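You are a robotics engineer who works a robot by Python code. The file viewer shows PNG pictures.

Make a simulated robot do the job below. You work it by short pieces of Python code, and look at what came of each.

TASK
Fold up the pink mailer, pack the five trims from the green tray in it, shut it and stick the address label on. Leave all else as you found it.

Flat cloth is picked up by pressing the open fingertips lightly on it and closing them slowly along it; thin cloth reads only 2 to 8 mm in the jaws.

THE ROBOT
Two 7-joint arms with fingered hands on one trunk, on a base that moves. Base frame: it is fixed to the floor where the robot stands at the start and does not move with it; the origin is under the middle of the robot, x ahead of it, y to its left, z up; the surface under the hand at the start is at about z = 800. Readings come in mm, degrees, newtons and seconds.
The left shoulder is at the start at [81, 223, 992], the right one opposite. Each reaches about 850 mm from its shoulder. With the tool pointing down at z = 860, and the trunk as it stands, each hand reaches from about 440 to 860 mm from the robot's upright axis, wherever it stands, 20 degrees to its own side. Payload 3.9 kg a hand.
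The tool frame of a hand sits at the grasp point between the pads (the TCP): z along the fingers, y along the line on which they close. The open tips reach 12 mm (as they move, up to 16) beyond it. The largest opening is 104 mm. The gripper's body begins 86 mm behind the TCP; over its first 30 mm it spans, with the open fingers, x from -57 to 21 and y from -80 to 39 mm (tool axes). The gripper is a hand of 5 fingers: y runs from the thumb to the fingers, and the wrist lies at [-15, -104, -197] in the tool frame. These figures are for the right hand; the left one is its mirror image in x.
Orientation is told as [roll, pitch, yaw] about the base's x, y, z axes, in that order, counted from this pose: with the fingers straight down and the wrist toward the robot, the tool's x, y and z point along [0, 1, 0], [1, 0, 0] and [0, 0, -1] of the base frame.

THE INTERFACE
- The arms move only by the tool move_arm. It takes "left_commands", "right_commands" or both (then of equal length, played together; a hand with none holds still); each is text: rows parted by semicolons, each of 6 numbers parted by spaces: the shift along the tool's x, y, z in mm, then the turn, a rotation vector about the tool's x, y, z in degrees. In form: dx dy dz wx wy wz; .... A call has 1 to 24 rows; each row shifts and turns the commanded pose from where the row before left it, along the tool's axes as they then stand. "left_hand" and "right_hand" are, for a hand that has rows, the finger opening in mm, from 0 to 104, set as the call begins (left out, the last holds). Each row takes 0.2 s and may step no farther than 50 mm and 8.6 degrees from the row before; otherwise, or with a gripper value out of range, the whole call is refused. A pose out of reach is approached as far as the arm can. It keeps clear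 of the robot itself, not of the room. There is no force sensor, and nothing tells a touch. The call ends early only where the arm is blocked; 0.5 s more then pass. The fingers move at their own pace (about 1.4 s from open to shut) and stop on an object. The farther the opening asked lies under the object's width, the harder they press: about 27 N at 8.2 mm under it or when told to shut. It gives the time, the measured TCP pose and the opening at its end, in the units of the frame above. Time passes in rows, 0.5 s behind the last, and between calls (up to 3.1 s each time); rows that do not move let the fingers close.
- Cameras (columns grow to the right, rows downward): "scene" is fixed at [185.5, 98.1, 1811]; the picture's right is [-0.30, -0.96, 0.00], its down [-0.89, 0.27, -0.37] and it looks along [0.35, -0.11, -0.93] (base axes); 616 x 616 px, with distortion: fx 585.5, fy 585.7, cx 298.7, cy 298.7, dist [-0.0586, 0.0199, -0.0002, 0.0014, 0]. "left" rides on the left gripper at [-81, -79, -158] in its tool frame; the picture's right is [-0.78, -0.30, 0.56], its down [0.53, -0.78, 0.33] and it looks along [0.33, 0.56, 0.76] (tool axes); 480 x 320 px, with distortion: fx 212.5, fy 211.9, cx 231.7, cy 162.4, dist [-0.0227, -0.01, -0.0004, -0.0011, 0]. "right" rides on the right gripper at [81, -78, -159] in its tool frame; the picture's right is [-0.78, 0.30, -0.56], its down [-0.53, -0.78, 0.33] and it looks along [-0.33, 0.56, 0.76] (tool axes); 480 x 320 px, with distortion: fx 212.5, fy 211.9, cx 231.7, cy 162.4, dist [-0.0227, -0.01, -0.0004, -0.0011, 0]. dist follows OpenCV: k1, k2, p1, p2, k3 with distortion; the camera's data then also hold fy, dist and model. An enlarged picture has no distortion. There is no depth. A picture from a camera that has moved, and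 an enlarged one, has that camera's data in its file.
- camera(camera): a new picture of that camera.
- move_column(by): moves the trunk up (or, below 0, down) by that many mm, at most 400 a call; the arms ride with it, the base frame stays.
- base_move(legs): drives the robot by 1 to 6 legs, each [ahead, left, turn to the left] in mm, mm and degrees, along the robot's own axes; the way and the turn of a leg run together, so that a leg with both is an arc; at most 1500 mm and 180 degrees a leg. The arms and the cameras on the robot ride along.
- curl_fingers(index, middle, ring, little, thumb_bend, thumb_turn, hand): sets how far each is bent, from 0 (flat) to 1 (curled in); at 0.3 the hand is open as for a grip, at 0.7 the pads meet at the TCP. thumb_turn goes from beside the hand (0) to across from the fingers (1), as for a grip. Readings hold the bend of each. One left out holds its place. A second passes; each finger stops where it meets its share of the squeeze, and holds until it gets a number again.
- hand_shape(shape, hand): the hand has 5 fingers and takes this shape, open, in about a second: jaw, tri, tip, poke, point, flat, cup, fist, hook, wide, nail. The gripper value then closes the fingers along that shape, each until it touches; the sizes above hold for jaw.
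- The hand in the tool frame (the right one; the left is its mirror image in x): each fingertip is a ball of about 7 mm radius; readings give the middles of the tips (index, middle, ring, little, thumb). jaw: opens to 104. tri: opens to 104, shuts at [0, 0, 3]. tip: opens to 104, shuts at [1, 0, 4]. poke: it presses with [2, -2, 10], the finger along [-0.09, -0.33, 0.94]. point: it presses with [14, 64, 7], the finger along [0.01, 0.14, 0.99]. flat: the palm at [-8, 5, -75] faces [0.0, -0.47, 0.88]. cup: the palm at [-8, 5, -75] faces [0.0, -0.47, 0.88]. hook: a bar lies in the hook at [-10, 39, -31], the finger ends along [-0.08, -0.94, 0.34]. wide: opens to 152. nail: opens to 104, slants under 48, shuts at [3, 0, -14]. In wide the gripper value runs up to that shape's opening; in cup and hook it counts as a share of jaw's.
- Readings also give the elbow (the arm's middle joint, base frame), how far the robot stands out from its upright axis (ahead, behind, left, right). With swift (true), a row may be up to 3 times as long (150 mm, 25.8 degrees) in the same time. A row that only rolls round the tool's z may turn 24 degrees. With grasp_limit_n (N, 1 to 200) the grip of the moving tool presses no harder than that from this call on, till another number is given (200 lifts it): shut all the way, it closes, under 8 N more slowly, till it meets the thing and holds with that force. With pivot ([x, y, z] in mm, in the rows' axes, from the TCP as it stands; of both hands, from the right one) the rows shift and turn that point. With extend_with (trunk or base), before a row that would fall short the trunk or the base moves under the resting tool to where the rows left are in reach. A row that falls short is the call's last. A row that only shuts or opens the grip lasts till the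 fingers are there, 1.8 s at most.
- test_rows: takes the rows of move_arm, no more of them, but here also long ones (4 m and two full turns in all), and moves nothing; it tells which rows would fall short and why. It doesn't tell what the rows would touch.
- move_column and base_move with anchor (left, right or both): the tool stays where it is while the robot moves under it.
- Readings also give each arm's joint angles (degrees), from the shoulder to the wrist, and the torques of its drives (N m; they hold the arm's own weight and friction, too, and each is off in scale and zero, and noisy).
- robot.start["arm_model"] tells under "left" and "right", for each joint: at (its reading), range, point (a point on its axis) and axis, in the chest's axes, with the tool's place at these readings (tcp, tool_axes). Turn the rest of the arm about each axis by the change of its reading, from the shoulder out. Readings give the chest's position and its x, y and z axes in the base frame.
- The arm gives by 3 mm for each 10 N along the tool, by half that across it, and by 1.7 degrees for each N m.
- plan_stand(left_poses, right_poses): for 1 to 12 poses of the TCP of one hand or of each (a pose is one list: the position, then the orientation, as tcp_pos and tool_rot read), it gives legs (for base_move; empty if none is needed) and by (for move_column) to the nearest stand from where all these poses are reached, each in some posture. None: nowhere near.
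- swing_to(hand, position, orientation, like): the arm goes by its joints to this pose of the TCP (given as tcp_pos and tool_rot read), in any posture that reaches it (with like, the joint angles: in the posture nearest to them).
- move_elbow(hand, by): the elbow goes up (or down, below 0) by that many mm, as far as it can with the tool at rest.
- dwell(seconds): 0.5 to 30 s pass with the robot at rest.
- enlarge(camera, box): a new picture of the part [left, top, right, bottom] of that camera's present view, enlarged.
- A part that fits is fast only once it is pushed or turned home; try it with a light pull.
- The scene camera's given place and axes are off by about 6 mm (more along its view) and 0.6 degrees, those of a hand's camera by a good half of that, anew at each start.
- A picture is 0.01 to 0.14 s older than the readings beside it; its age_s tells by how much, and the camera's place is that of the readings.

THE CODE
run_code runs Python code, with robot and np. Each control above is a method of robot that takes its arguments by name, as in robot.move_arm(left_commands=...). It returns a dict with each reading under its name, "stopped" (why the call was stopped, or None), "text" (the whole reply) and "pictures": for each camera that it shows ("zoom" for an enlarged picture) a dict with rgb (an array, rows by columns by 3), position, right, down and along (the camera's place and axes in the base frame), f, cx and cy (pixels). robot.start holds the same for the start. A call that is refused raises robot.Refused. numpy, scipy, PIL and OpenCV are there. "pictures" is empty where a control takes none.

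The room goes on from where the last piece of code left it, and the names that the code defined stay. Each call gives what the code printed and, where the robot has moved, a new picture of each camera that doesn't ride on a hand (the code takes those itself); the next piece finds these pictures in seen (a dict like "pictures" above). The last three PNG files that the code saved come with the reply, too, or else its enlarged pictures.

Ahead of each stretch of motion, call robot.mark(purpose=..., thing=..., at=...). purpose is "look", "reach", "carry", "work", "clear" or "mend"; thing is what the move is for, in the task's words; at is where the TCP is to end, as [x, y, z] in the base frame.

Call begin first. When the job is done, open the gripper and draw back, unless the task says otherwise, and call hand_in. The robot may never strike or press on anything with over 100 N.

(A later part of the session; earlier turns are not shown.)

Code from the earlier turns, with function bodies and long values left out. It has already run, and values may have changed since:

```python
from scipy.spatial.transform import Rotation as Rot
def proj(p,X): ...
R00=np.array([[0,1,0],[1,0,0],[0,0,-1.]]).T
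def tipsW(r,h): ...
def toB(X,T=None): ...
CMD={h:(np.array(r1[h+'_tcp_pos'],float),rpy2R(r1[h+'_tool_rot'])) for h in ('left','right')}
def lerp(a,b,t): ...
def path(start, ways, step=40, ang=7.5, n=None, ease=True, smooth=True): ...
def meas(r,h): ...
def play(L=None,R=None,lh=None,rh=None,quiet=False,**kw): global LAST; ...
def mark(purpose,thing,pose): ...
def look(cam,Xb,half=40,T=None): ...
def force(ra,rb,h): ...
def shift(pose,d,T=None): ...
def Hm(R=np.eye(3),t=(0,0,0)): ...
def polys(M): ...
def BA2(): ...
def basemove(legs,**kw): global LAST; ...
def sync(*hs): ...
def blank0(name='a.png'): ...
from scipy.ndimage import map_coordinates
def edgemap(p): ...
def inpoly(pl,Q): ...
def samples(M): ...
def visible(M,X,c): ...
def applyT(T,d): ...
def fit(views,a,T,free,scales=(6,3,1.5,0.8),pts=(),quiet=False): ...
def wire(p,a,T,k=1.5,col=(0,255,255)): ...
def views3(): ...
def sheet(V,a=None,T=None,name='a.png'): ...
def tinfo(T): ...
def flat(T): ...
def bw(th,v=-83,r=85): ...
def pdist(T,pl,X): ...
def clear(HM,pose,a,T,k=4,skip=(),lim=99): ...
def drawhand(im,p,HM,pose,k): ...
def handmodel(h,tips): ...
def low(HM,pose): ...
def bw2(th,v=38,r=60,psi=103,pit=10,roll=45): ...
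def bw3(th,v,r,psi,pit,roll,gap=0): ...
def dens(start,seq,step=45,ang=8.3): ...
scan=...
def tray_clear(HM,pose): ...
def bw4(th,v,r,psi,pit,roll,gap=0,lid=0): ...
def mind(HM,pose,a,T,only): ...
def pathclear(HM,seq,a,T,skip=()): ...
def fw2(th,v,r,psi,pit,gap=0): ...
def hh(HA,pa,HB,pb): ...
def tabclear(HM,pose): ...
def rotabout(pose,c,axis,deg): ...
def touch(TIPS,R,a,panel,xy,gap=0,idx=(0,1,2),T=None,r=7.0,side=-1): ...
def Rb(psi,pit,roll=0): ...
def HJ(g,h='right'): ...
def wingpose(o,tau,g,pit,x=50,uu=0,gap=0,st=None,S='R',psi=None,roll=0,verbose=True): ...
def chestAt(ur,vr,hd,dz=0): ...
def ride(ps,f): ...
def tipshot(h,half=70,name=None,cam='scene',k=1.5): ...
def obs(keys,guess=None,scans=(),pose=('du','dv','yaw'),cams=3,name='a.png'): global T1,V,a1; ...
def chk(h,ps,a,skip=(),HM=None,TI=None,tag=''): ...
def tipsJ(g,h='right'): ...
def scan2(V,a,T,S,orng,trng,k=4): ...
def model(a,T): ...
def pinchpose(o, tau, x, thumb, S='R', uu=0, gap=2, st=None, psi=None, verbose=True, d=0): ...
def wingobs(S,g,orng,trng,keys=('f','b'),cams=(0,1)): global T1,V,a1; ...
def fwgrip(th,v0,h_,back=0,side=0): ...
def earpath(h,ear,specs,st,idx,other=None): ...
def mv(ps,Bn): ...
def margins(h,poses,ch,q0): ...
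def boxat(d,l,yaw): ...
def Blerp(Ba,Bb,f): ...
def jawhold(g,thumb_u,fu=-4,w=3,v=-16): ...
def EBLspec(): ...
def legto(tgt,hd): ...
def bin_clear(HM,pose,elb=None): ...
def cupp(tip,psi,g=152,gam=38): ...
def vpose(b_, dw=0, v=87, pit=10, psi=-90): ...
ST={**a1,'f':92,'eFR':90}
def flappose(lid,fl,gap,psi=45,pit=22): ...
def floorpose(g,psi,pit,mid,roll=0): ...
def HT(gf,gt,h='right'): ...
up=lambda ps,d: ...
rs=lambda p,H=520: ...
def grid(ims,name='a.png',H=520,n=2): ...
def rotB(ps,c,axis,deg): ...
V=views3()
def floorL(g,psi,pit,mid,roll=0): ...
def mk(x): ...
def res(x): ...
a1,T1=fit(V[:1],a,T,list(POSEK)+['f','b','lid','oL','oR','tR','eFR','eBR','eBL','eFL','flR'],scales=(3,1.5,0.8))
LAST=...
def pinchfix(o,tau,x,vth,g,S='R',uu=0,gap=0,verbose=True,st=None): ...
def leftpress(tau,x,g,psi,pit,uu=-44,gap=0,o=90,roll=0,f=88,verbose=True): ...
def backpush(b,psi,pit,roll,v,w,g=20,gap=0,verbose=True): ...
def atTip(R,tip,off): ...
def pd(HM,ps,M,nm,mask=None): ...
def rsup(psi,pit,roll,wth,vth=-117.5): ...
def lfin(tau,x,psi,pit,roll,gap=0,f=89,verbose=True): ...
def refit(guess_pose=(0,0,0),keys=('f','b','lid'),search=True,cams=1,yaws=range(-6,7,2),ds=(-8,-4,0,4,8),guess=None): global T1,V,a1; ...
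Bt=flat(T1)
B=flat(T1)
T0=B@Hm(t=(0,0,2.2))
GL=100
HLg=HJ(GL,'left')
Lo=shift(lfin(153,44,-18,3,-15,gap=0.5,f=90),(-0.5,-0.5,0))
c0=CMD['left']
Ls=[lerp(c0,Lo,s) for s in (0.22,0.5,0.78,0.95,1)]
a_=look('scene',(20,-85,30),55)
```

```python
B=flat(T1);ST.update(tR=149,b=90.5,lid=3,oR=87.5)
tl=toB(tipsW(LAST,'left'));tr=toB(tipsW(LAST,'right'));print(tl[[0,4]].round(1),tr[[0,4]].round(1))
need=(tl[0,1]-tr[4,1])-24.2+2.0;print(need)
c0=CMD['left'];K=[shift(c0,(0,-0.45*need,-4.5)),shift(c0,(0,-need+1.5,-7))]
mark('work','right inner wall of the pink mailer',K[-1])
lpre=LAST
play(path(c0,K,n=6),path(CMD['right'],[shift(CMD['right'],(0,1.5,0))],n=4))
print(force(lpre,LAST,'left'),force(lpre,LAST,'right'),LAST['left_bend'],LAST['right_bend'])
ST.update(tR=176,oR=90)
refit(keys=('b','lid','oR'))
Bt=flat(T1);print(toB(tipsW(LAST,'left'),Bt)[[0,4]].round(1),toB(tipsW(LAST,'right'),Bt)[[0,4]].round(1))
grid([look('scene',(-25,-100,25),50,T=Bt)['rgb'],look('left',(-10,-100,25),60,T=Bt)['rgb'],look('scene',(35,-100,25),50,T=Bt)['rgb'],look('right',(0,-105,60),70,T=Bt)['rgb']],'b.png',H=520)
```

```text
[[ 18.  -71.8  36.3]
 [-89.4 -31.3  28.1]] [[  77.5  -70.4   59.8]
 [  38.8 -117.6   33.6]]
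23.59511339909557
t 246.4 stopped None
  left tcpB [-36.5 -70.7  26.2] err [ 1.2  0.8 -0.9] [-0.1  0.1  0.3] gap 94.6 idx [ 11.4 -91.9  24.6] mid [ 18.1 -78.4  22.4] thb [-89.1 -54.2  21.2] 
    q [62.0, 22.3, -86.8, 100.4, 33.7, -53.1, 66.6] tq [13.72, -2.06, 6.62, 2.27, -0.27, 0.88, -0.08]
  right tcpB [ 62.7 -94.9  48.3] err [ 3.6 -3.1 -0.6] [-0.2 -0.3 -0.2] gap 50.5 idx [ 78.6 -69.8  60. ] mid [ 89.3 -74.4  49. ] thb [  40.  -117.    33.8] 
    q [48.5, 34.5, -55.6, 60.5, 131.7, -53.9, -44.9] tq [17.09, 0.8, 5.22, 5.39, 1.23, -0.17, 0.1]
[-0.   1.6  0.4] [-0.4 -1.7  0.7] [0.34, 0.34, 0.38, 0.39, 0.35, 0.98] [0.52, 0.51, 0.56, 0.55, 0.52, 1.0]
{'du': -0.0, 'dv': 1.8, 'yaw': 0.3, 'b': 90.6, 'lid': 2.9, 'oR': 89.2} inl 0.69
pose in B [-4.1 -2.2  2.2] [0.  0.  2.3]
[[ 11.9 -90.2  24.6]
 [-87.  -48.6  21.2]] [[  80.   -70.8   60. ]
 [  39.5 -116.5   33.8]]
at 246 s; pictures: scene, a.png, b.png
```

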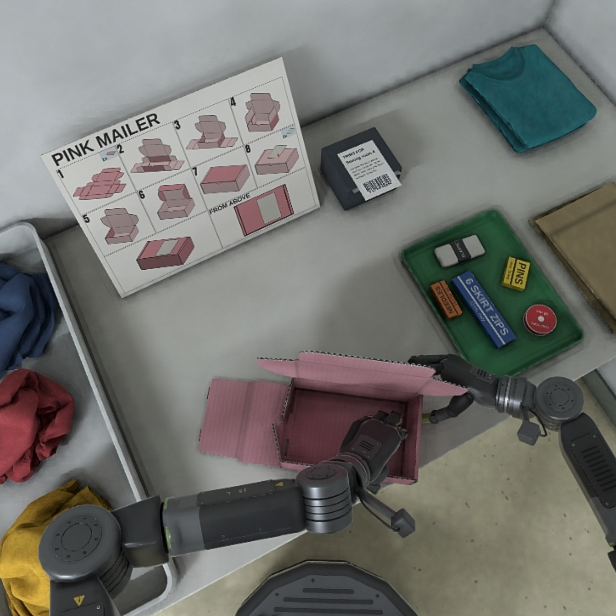

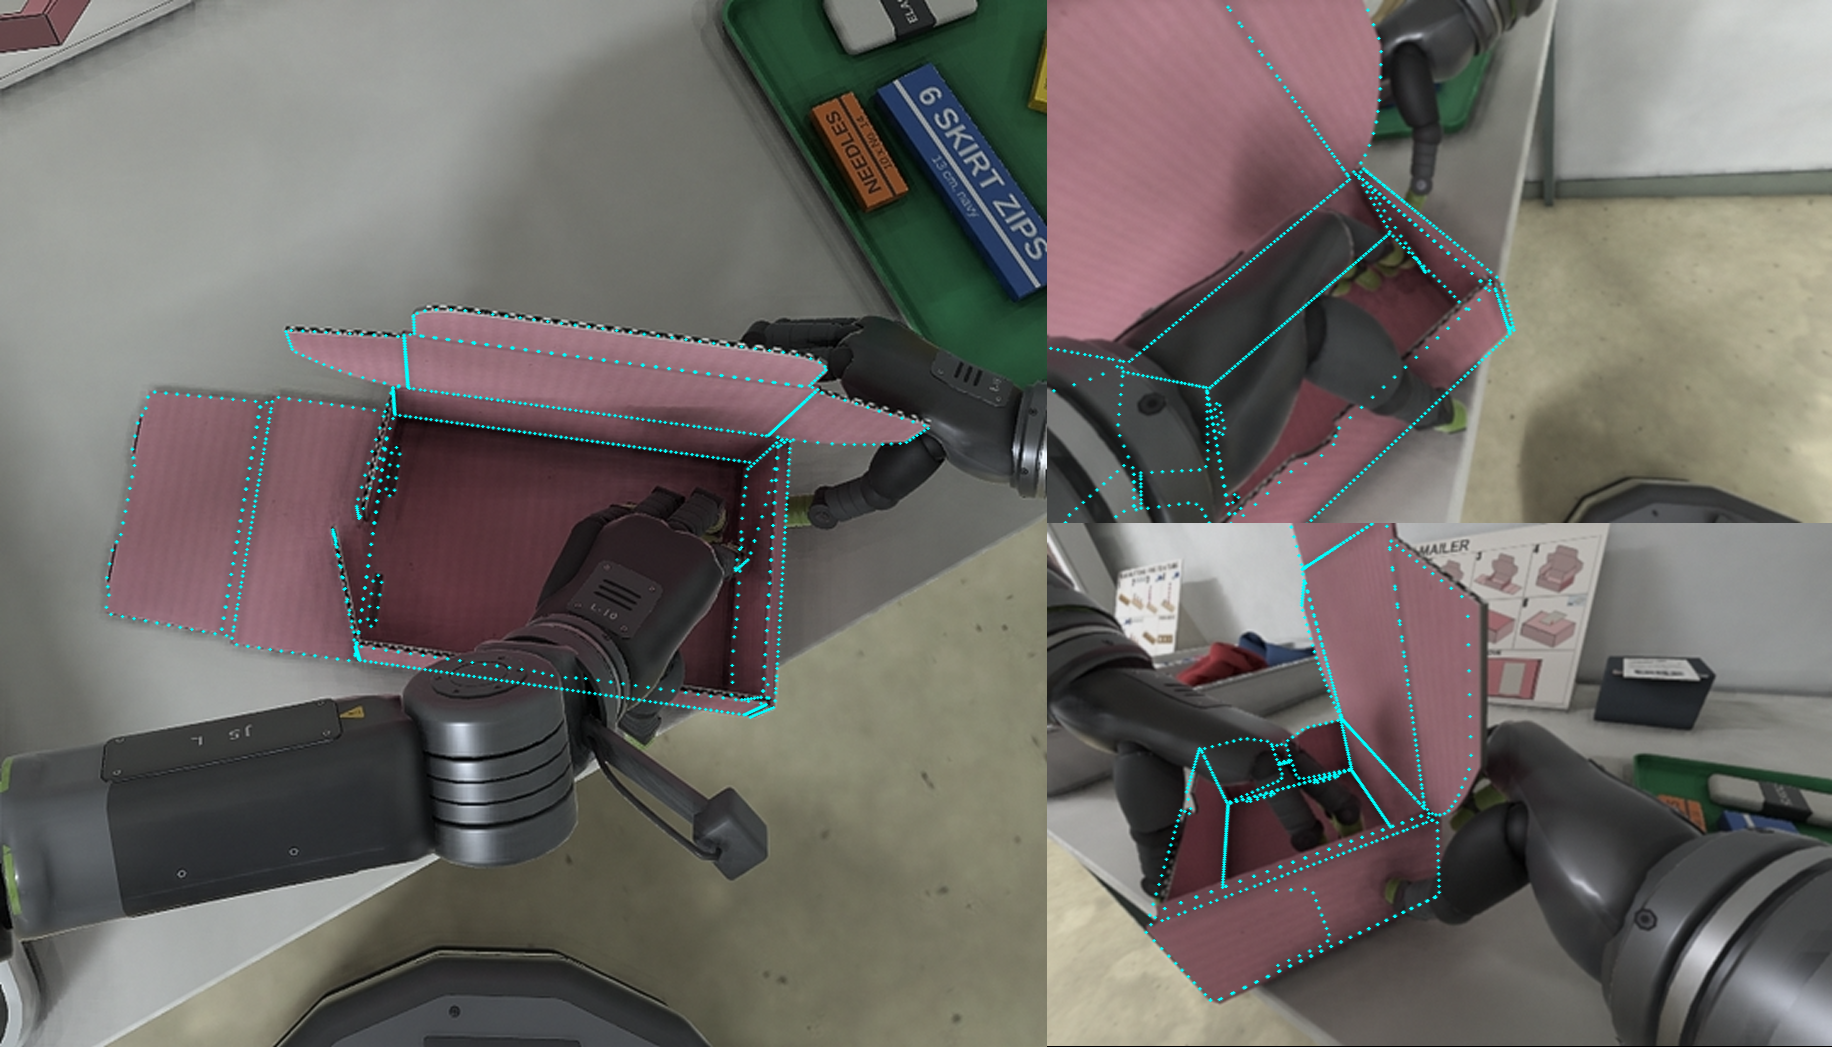

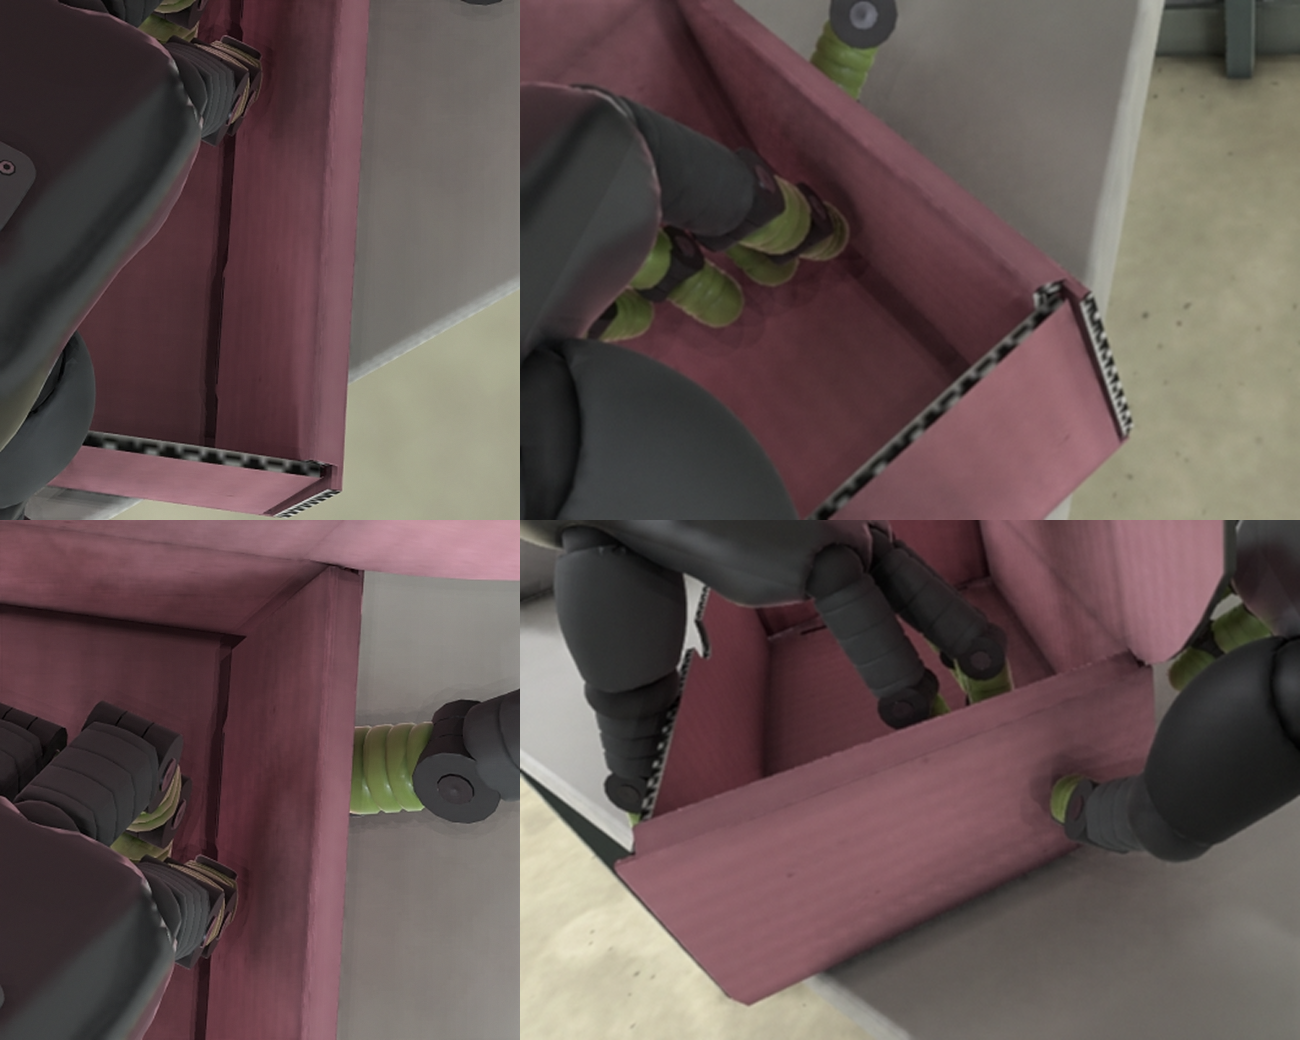

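```python
B=flat(T1)
c0=CMD['left'];K=shift(c0,(2,-6.5,-2))
mark('work','right inner wall of the pink mailer',K)
play(path(c0,[K],n=3),path(CMD['right'],[shift(CMD['right'],(0,1.5,0))],n=3))
print(force(lpre,LAST,'left'),force(lpre,LAST,'right'),LAST['left_bend'],LAST['right_bend']);print(LAST['text'][-400:])
ST.update(tR=180,oR=90)
refit(keys=('b','lid','oR'),search=False)
Bt=flat(T1);print(toB(tipsW(LAST,'left'),Bt)[[0,4]].round(1),toB(tipsW(LAST,'right'),Bt)[[0,4]].round(1))
gam=lambda im,g=0.6:(255*(im/255.)**g).astype(np.uint8)
z=[look('scene',(-36,-100,20),38,T=Bt),look('left',(-25,-100,15),45,T=Bt),look('scene',(38,-100,20),38,T=Bt)]
grid([gam(z[0]['rgb']),gam(z[1]['rgb']),gam(z[2]['rgb']),wire(z[0],a1,T1,1.0)],'b.png',H=560)
```

```text
t 247.2 stopped None
  left tcpB [-34.6 -72.4  25.3] err [-0.2  2.1  0.2] [ 0.  -0.   0.7] gap 94.1 idx [ 11.6 -93.7  23.7] mid [ 19.8 -81.7  21.6] thb [-88.  -52.5  20.7] 
    q [61.7, 21.3, -86.7, 99.5, 33.2, -53.3, 66.9] tq [13.5, -3.66, 6.72, 2.08, -0.43, 1.34, -0.05]
  right tcpB [ 62.3 -92.9  48.7] err [ 2.8 -2.5 -0.2] [-0.3 -0.2 -0.2] gap 50.8 idx [ 79.2 -68.5  60.3] mid [ 89.7 -73.5  49.3] thb [  39.4 -116.2   33.3] 
    q [48.6, 34.4, -55.7, 60.4, 131.6, -53.9, -44.8] tq [16.48, -0.86, 4.48, 5.59, 1.28, -0.46, 0.08]
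[-2.6  5.5  2.7] [ 0.7 -3.8  1.5] [0.35, 0.34, 0.38, 0.39, 0.35, 0.98] [0.52, 0.51, 0.56, 0.55, 0.51, 1.0]
1, 1006.3]
left joints allow a turn about the tool's z of: [30.0, -150.0]
right joints allow a turn about the tool's z of: [160.0, -30.0]
trunk travel left (down, up): [-304.0, 87.0]
robot x, y, heading: [-139.2, 132.8, -18.3]
stands out: [613.0, 365.0, 381.0, 471.0]
chest position: [-160.4, 141.2, 1189.8]
chest axes: [[0.9486, -0.3152, -0.0298], [0.3154, 0.949, 0.0005], [0.0281, -0.0099, 0.9996]]
{'du': -1.1, 'dv': -0.9, 'yaw': 0.7, 'b': 90.4, 'lid': 3.2, 'oR': 89.4} inl 0.7
pose in B [-1.1 -0.9  2.2] [0.  0.  0.7]
[[ 11.6 -92.9  23.7]
 [-87.5 -50.5  20.7]] [[  79.5  -68.5   60.3]
 [  39.1 -115.7   33.3]]
at 247 s; pictures: scene, a.png, b.png
```

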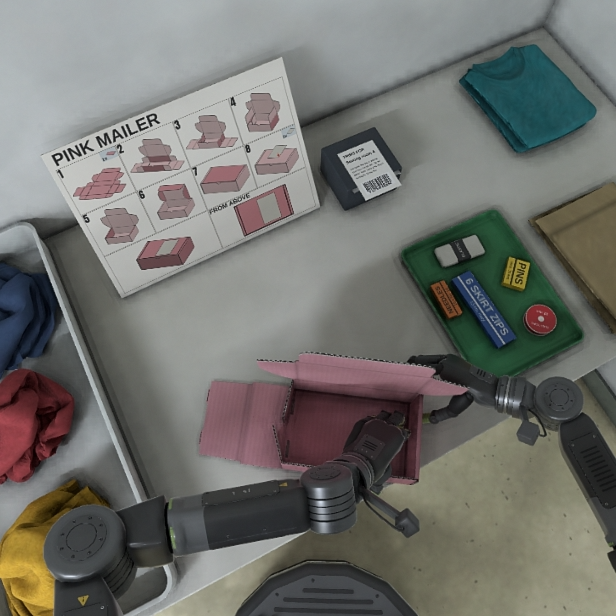

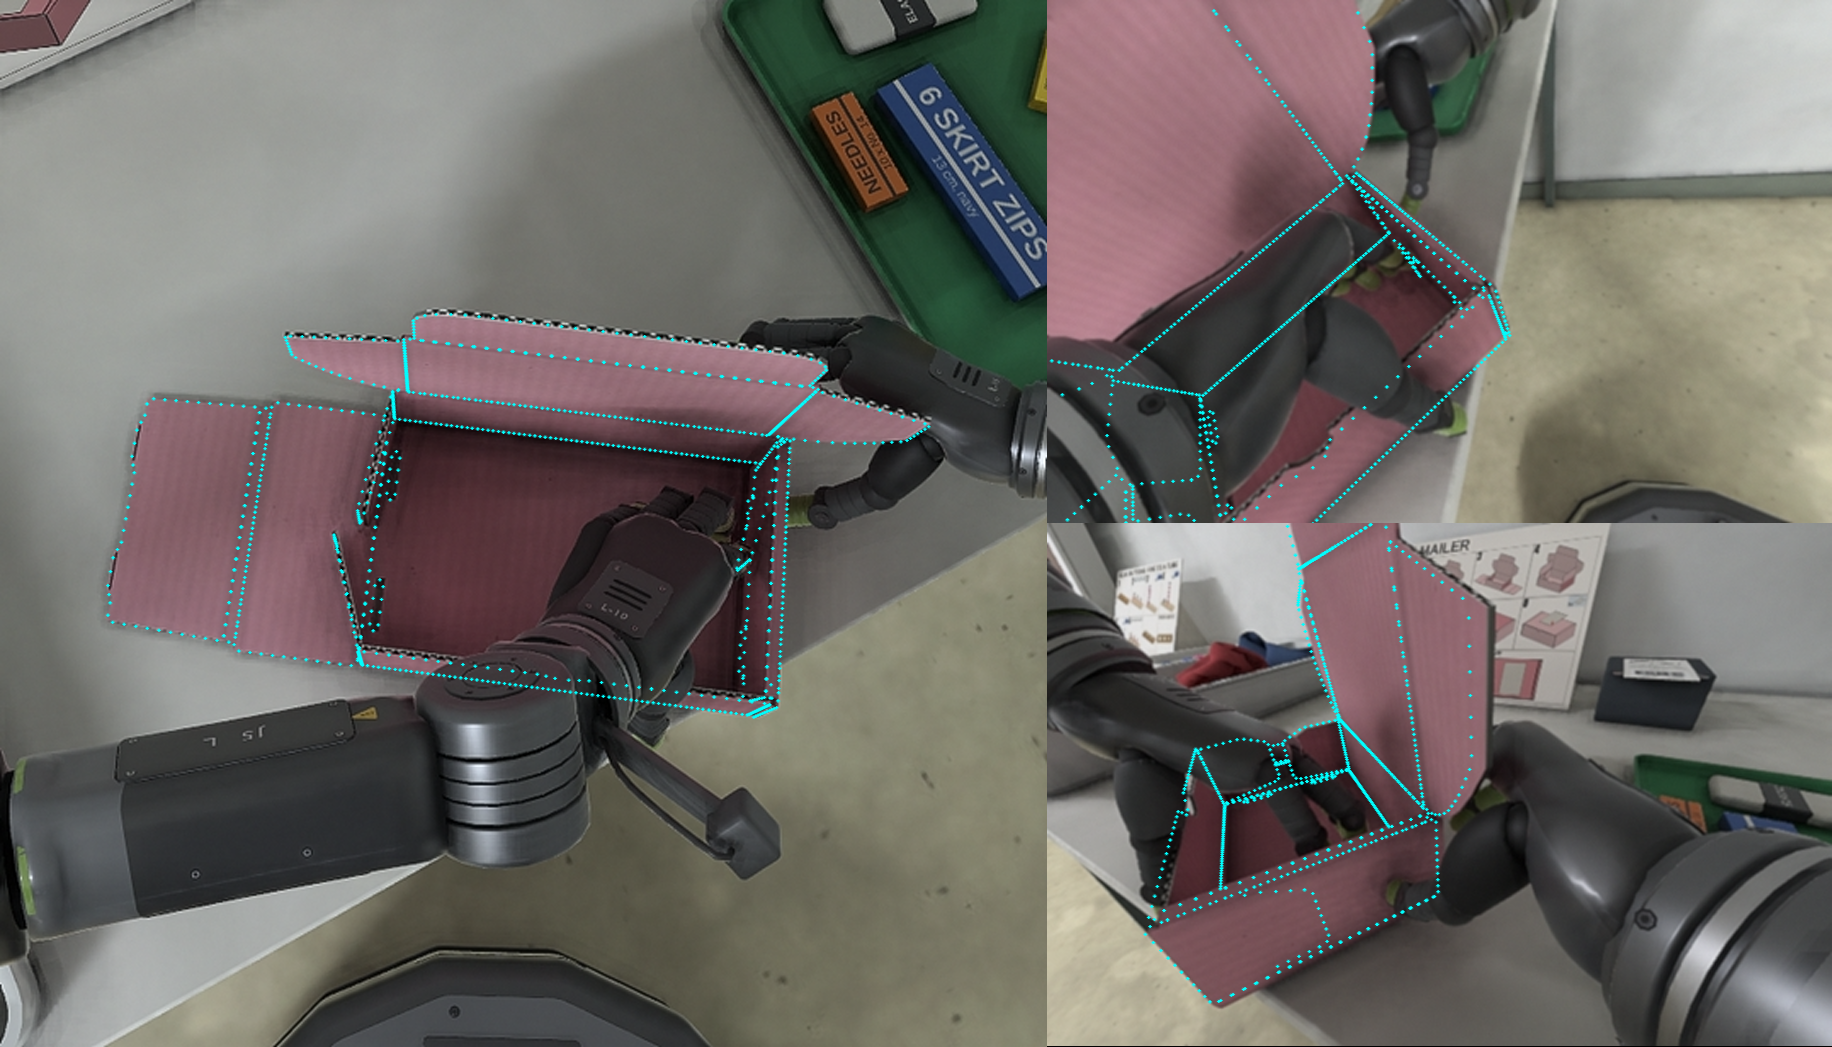

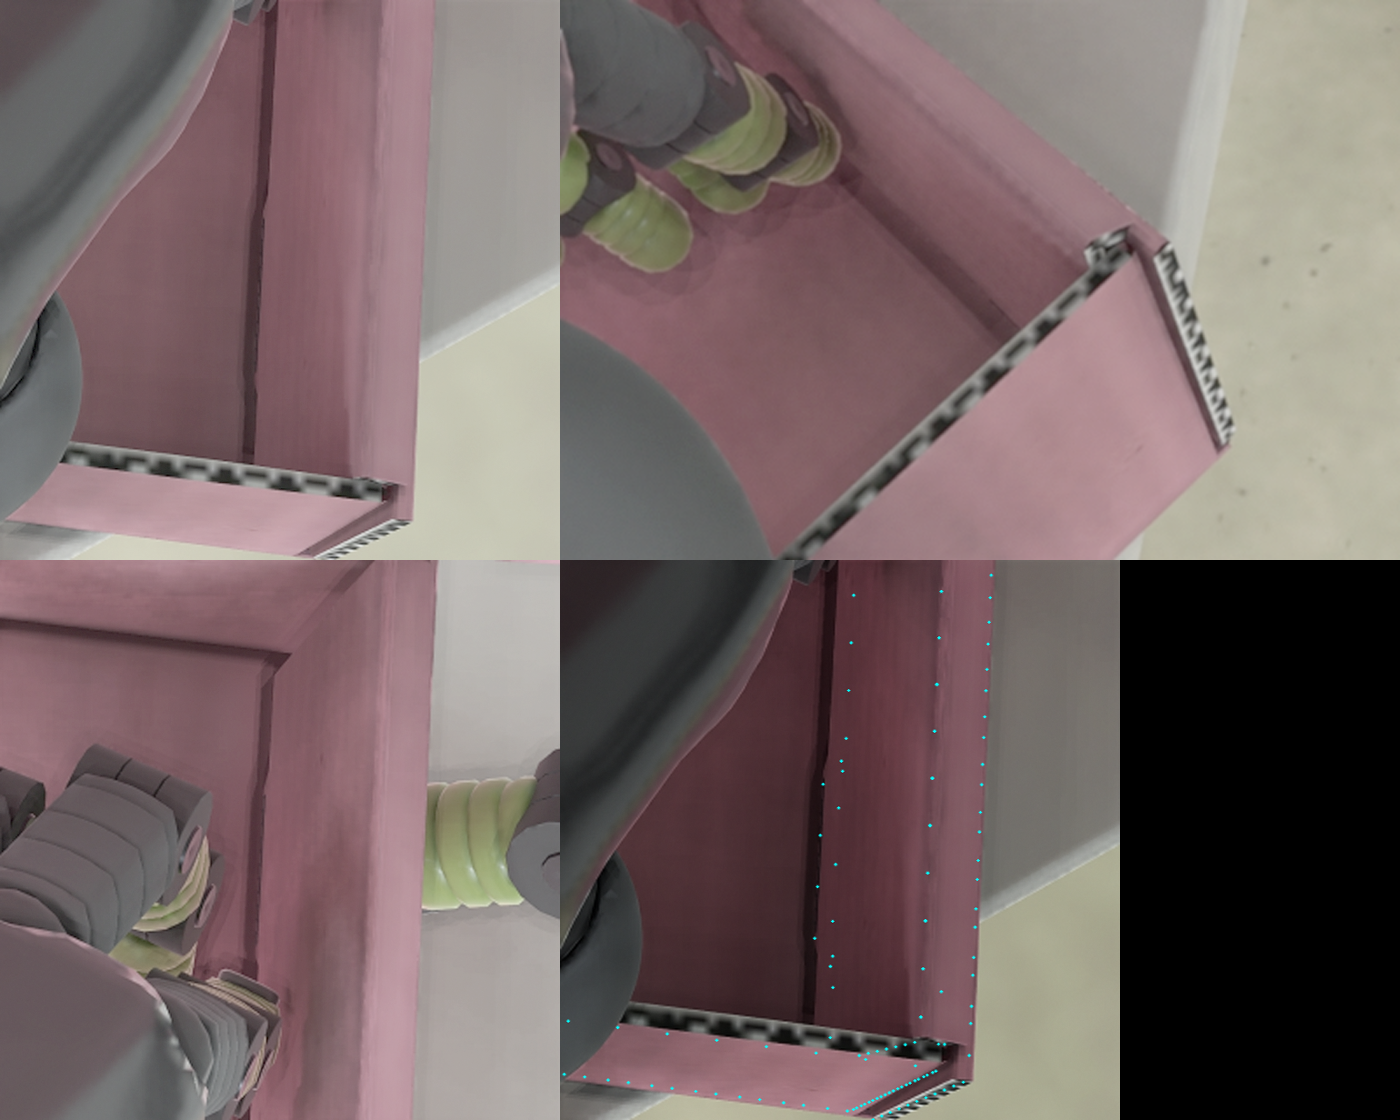

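```python
B=flat(T1)
c0=CMD['left'];K=shift(c0,(1,-6,-3))
mark('work','right inner wall of the pink mailer',K)
play(path(c0,[K],n=3),path(CMD['right'],[shift(CMD['right'],(0,2.5,0))],n=3))
print(force(lpre,LAST,'left'),force(lpre,LAST,'right'),LAST['left_bend'],LAST['right_bend']);print(LAST['text'][:200])
refit(keys=('b','lid','oR'),search=False)
Bt=flat(T1);print(toB(tipsW(LAST,'left'),Bt)[[0,4]].round(1),toB(tipsW(LAST,'right'),Bt)[[0,4]].round(1))
z=[look('scene',(-36,-100,20),38,T=Bt),look('left',(-25,-100,15),45,T=Bt),look('scene',(38,-100,20),38,T=Bt)]
grid([gam(z[0]['rgb']),gam(z[1]['rgb']),gam(z[2]['rgb']),wire(z[0],a1,T1,1.0)],'a.png',H=560)
```

```text
t 248.1 stopped None
  left tcpB [-32.  -74.5  24.8] err [1.1 4.6 2.7] [-0.3 -0.2  0.9] gap 94.2 idx [ 13.8 -94.5  24.1] mid [ 22.3 -84.3  21.3] thb [-86.3 -54.2  19.3] 
    q [61.6, 20.4, -86.6, 98.8, 32.8, -53.6, 67.2] tq [12.86, -4.99, 6.34, 1.6, -0.49, 1.65, -0.04]
  right tcpB [ 63.5 -91.9  49.8] err [ 3.9 -4.2  0.9] [-0.5 -0.2 -0.2] gap 51.2 idx [ 80.7 -67.6  61.3] mid [ 91.1 -72.8  50.4] thb [  39.7 -115.    33.2] 
    q [48.8, 34.3, -55.7, 60.5, 131.3, -53.8, -44.6] tq [15.91, -2.3, 3.68, 6.53, 1.44, -0.8, 0.2]
[-5.   9.2  6. ] [ 2.2 -6.   1.7] [0.35, 0.34, 0.38, 0.39, 0.35, 0.98] [0.52, 0.51, 0.56, 0.55, 0.51, 1.0]
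time_s: 248.1
left_tcp_pos: [254.9, -82.8, 826.1]
left_tool_rot: [-15.1, -3.2, -44.2]
left_finger_gap: 94.2
left_shape: jaw
left_bend: [0.35, 0.34, 0.38, 0.39, 0.35, 0.98]
left_fingertips: [[-2.0, 49.
{'du': -0.3, 'dv': -0.6, 'yaw': 1.0, 'b': 90.6, 'lid': 3.0, 'oR': 89.1} inl 0.74
pose in B [-0.3 -0.6  2.2] [0. 0. 1.]
[[ 12.4 -94.1  24.1]
 [-87.  -52.   19.3]] [[  79.8  -68.4   61.3]
 [  37.9 -115.    33.2]]
at 248 s; pictures: scene, a.png
```

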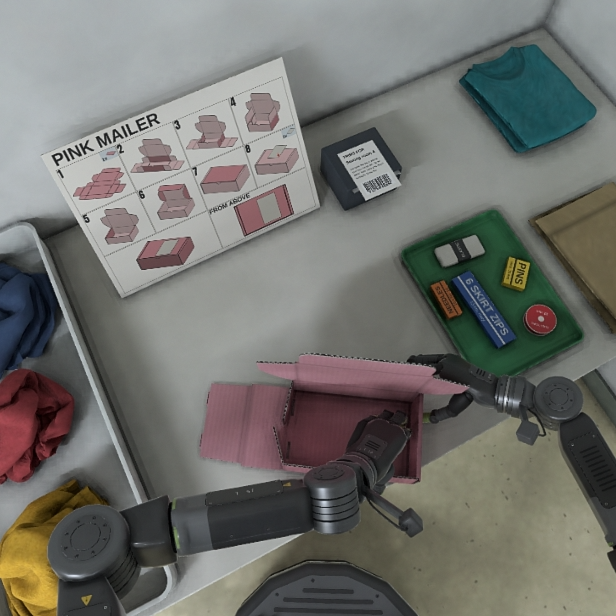

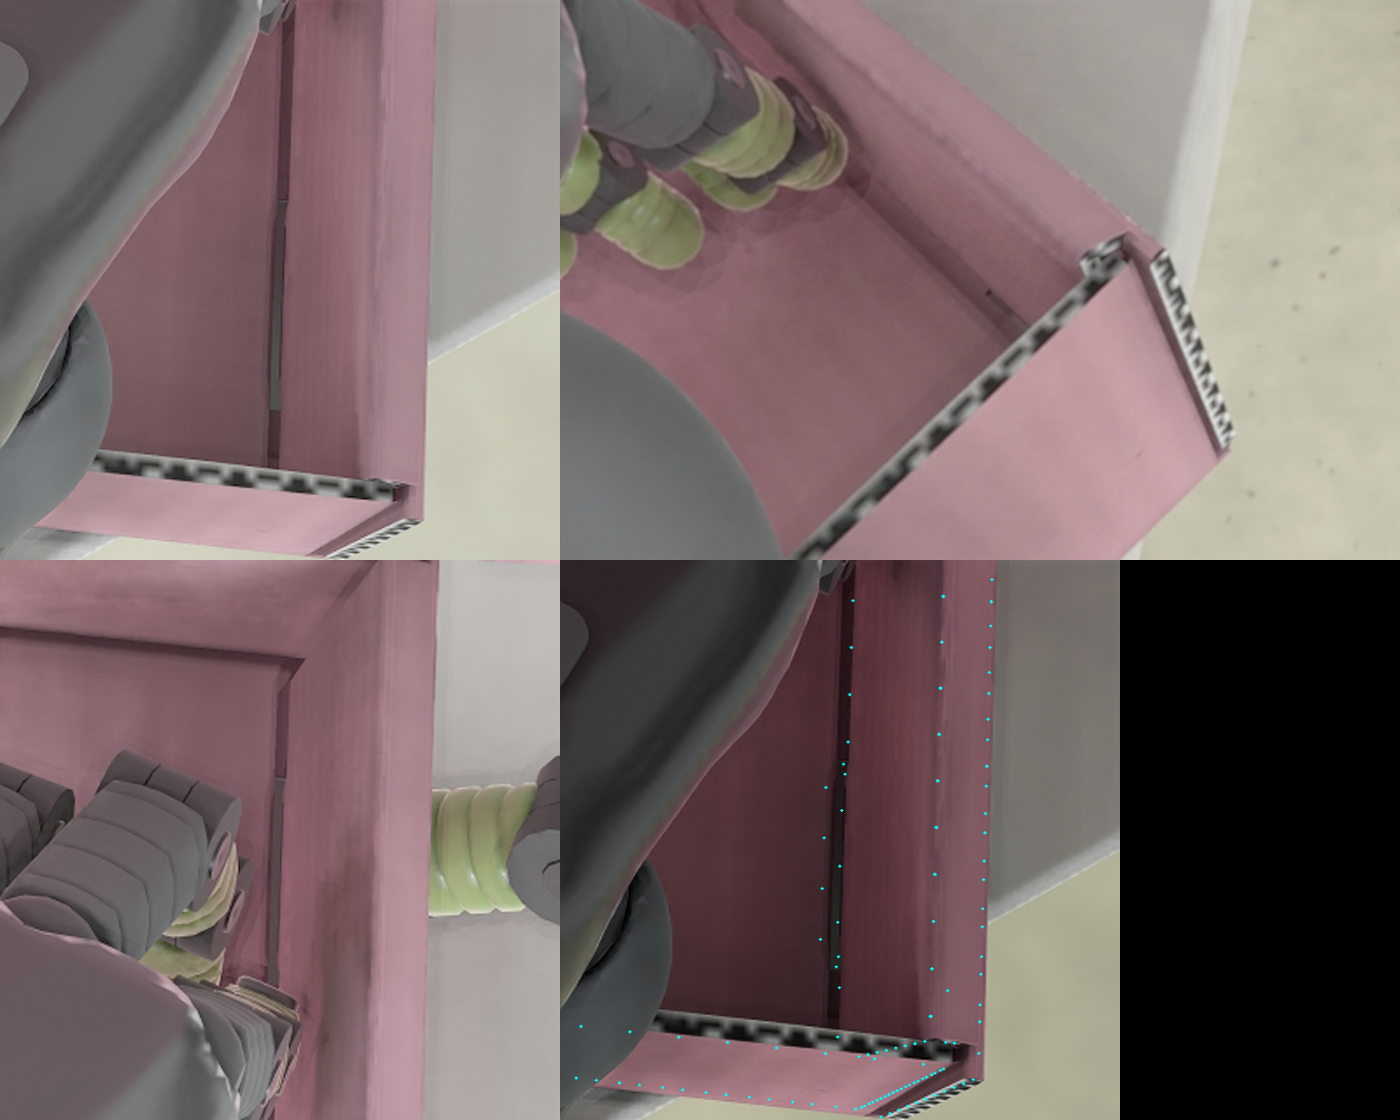

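```python
B=flat(T1)
c0=CMD['left'];K=shift(c0,(-1,12,3))
mark('work','right inner wall of the pink mailer',K)
play(path(c0,[K],n=4),path(CMD['right'],[shift(CMD['right'],(0,-3,0))],n=4))
print(force(lpre,LAST,'left'),force(lpre,LAST,'right'),LAST['left_bend'],LAST['right_bend'])
refit(keys=('b','lid','oR'),search=False)
Bt=flat(T1);print(toB(tipsW(LAST,'left'),Bt)[[0,4]].round(1),toB(tipsW(LAST,'right'),Bt)[[0,4]].round(1))
z=[look('scene',(-36,-100,20),38,T=Bt),look('left',(-25,-100,15),45,T=Bt),look('scene',(38,-100,20),38,T=Bt)]
grid([gam(z[0]['rgb']),gam(z[1]['rgb']),gam(z[2]['rgb']),wire(z[0],a1,T1,1.0)],'a.png',H=560)
```

```text
t 249.4 stopped None
  left tcpB [-34.9 -66.8  25.2] err [ 0.3 -0.9  0.1] [0.1 0.2 0.4] gap 94.0 idx [ 11.5 -90.6  23.5] mid [ 19.1 -78.1  21.3] thb [-87.5 -47.8  21.3] 
    q [62.6, 21.8, -87.6, 99.8, 33.8, -52.8, 67.3] tq [14.39, 0.04, 6.05, 1.63, -0.28, 0.62, -0.12]
  right tcpB [ 61.3 -93.4  48.4] err [ 3.  -2.3 -0.5] [-0.2 -0.2 -0.2] gap 50.7 idx [ 78.9 -69.5  60. ] mid [ 89.3 -74.8  49. ] thb [  36.2 -114.4   33.1] 
    q [48.5, 34.3, -55.5, 60.5, 131.5, -53.9, -44.7] tq [16.22, 1.62, 5.29, 5.55, 1.25, -0.21, 0.11]
[ 0.2 -0.8 -0.1] [ 0.1 -0.8  0.6] [0.34, 0.34, 0.38, 0.39, 0.35, 0.97] [0.52, 0.51, 0.56, 0.55, 0.51, 1.0]
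{'du': 1.6, 'dv': 2.1, 'yaw': -1.2, 'b': 90.6, 'lid': 2.8, 'oR': 89.3} inl 0.7
pose in B [1.6 2.1 2.2] [ 0.   0.  -1.2]
[[ 11.8 -92.5  23.5]
 [-88.  -51.8  21.3]] [[  78.8  -70.    60. ]
 [  37.1 -115.8   33.1]]
at 249 s; pictures: scene, a.png
```

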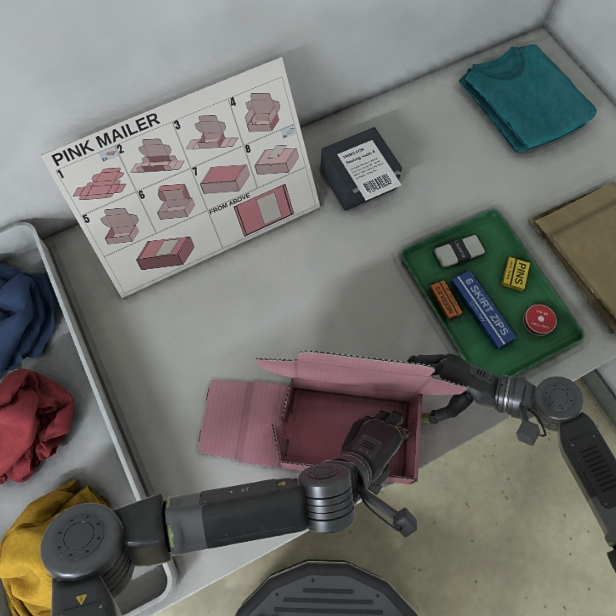

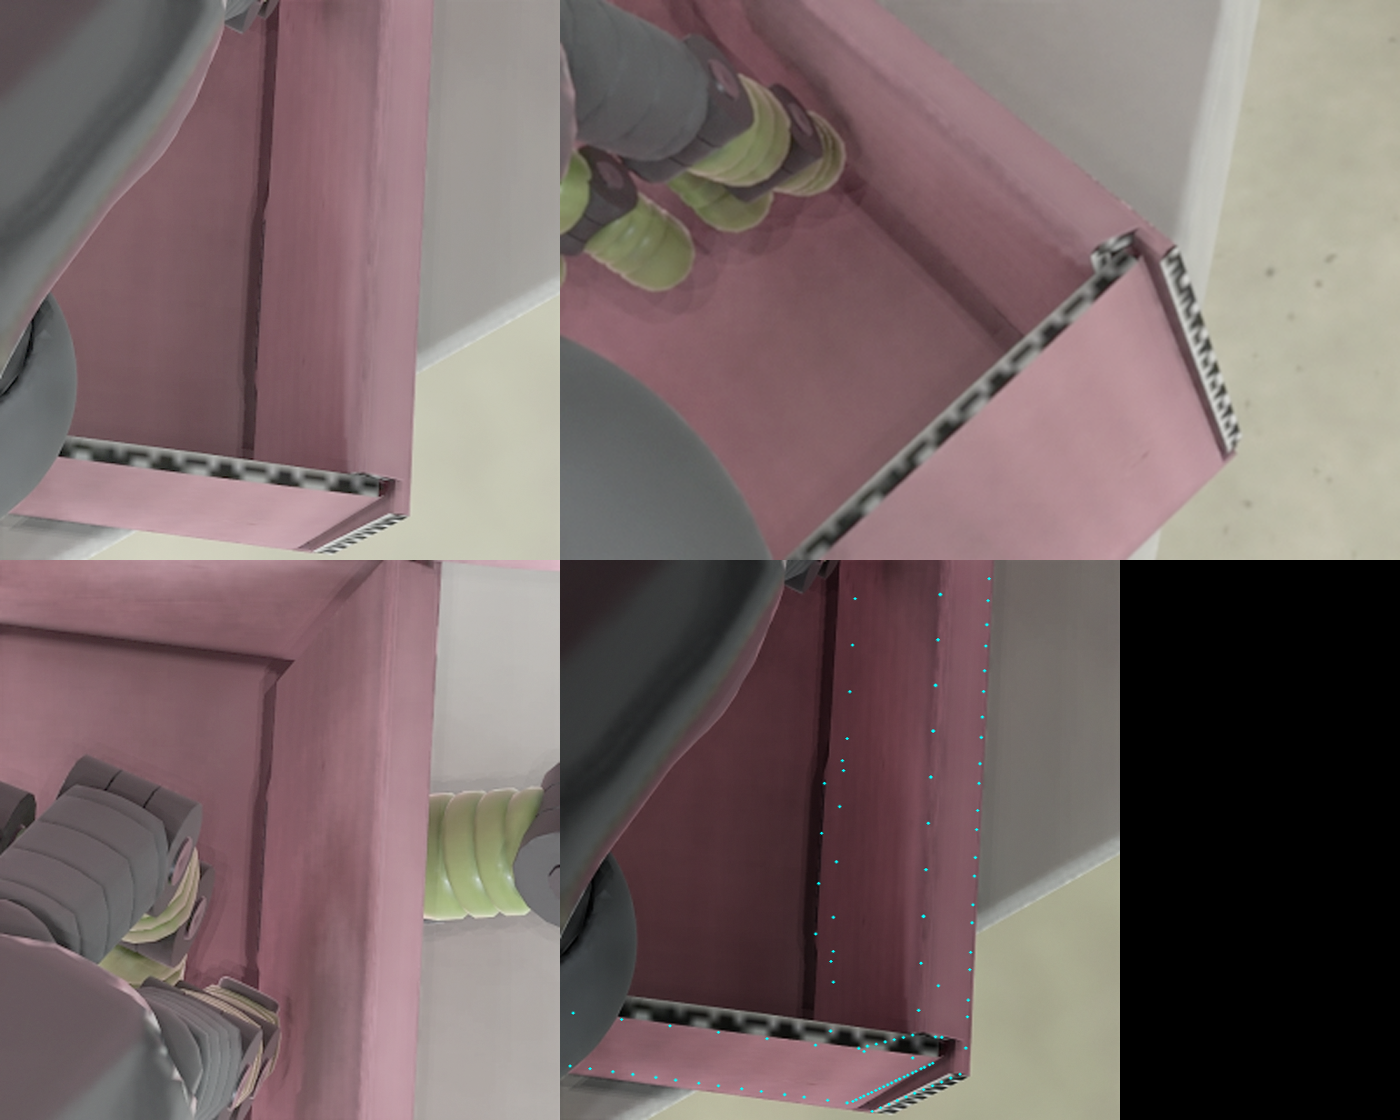

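```python
B=flat(T1)
c0=CMD['left'];K=shift(c0,(0,5.5,0))
play(L=path(c0,[K],n=2))
refit(keys=('b','lid','oR'),search=False)
Bt=flat(T1);print(toB(tipsW(LAST,'left'),Bt)[[0,4]].round(1),toB(tipsW(LAST,'right'),Bt)[[0,4]].round(1))
z=[look('scene',(-36,-100,20),38,T=Bt),look('left',(-25,-100,15),45,T=Bt),look('scene',(38,-100,20),38,T=Bt)]
grid([gam(z[0]['rgb']),gam(z[1]['rgb']),gam(z[2]['rgb']),wire(z[0],a1,T1,1.0)],'a.png',H=560)
```

```text
t 250.1 stopped None
  left tcpB [-34.  -63.9  24.5] err [ 1.4 -0.7 -0.6] [0.  0.1 0.3] gap 94.0 idx [ 12.2 -87.9  23.9] mid [ 20.2 -74.2  20.7] thb [-86.5 -45.7  19.5] 
    q [62.6, 22.6, -87.6, 100.2, 34.1, -52.4, 66.8] tq [13.99, 0.79, 6.68, 1.26, -0.39, 0.45, -0.19]
{'du': 1.3, 'dv': 3.4, 'yaw': -1.2, 'b': 90.5, 'lid': 3.0, 'oR': 88.5} inl 0.71
pose in B [1.3 3.4 2.2] [ 0.   0.  -1.2]
[[ 12.8 -91.1  23.9]
 [-86.8 -51.   19.5]] [[  78.6  -70.8   60.4]
 [  37.5 -116.8   33.9]]
at 250 s; pictures: scene, a.png
```

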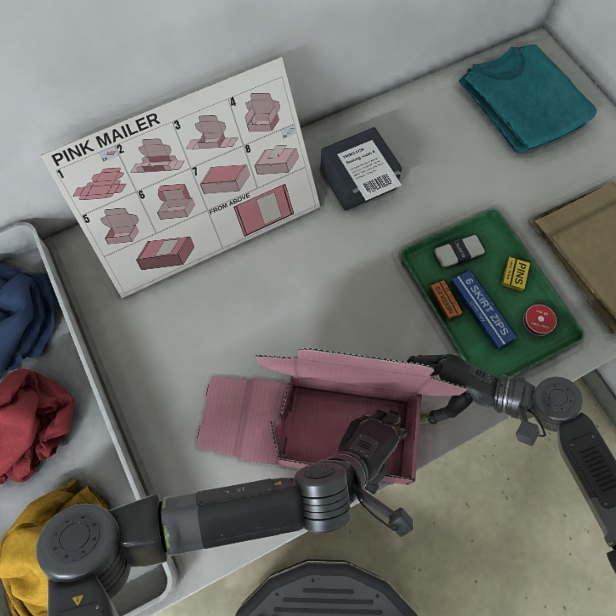

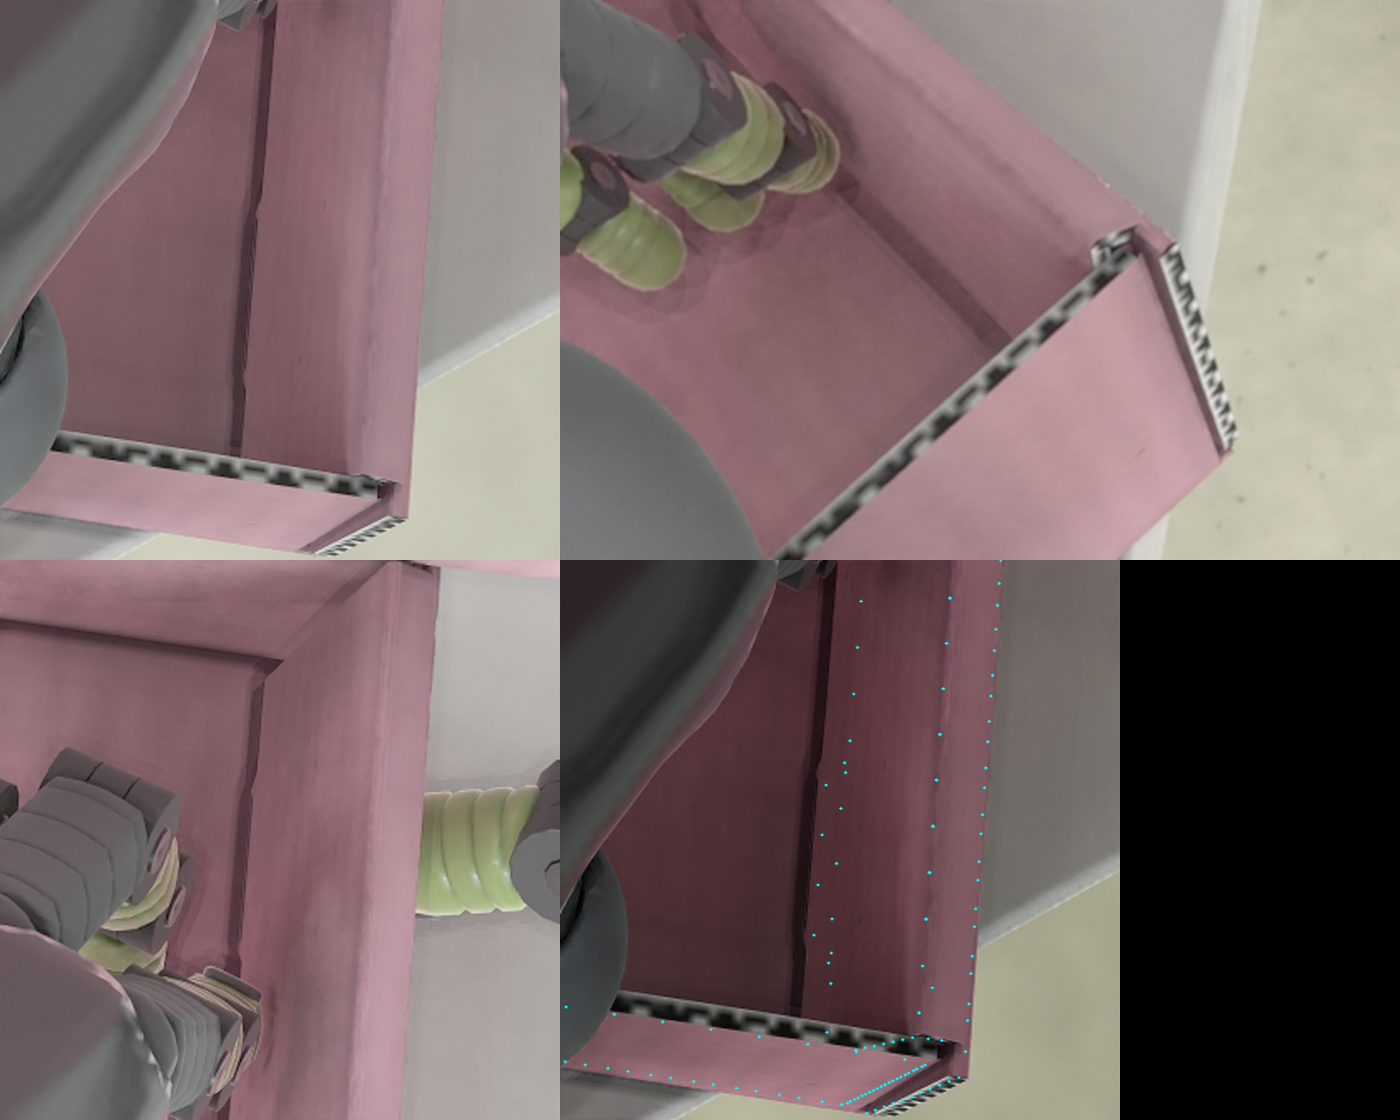

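```python
B=flat(T1)
c0=CMD['left'];K1=shift(c0,(3,-20,-5));K2=shift(c0,(4,-27,-17))
r0_=CMD['right'];R1=shift(r0_,(0,4,0));R2=shift(r0_,(0,8,0))
mark('work','right inner wall of the pink mailer',K2)
play(path(c0,[K1],n=3,ease=False)+path(K1,[K2],n=3,ease=False),path(r0_,[R1],n=3,ease=False)+path(R1,[R2],n=3,ease=False))
print(force(lpre,LAST,'left'),force(lpre,LAST,'right'),LAST['left_bend'],LAST['right_bend'])
refit(keys=('b','lid','oR'),search=True,yaws=(-2,0,2,4,6),ds=(-6,-3,0,3))
Bt=flat(T1);print(toB(tipsW(LAST,'left'),Bt)[[0,1,4]].round(1),toB(tipsW(LAST,'right'),Bt)[[0,4]].round(1))
z=[look('scene',(-36,-100,20),38,T=Bt),look('left',(-25,-100,15),45,T=Bt),look('scene',(38,-100,20),38,T=Bt)]
grid([gam(z[0]['rgb']),gam(z[1]['rgb']),gam(z[2]['rgb']),wire(z[0],a1,T1,1.0)],'a.png',H=560)
```

```text
t 251.7 stopped None
  left tcpB [-30.6 -85.6  16.5] err [0.8 8.8 8.4] [-0.5 -1.1  2.3] gap 93.9 idx [  16.5 -100.6   15. ] mid [ 23.9 -91.3  12.8] thb [-87.4 -68.9  11.2] 
    q [60.6, 18.9, -87.0, 97.1, 29.7, -53.6, 69.2] tq [9.3, -7.77, 3.81, 0.52, -0.11, 2.56, -0.21]
  right tcpB [ 63.8 -93.   52.3] err [ 4.4 -6.7  3.4] [-1.  -0.2 -0.4] gap 54.2 idx [ 80.6 -67.4  63.4] mid [ 91.  -73.2  52.9] thb [  42.  -120.2   32.3] 
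    q [49.3, 33.8, -55.8, 59.9, 130.7, -53.8, -44.0] tq [14.17, -5.67, 2.2, 8.32, 1.72, -1.46, 0.31]
[-10.4  19.3  17.5] [  5.5 -11.1   2.7] [0.35, 0.34, 0.38, 0.39, 0.35, 0.97] [0.51, 0.51, 0.56, 0.55, 0.47, 1.0]
{'du': -0.1, 'dv': -0.5, 'yaw': -0.9, 'b': 90.5, 'lid': 3.1, 'oR': 89.1} inl 0.74
pose in B [-0.1 -6.6  2.2] [0.  0.  3.1]
[[ 11.5 -94.8  15. ]
 [ 19.4 -86.   12.8]
 [-90.6 -57.5  11.2]] [[  77.3  -65.1   63.4]
 [  35.8 -115.8   32.3]]
at 252 s; pictures: scene, a.png
```

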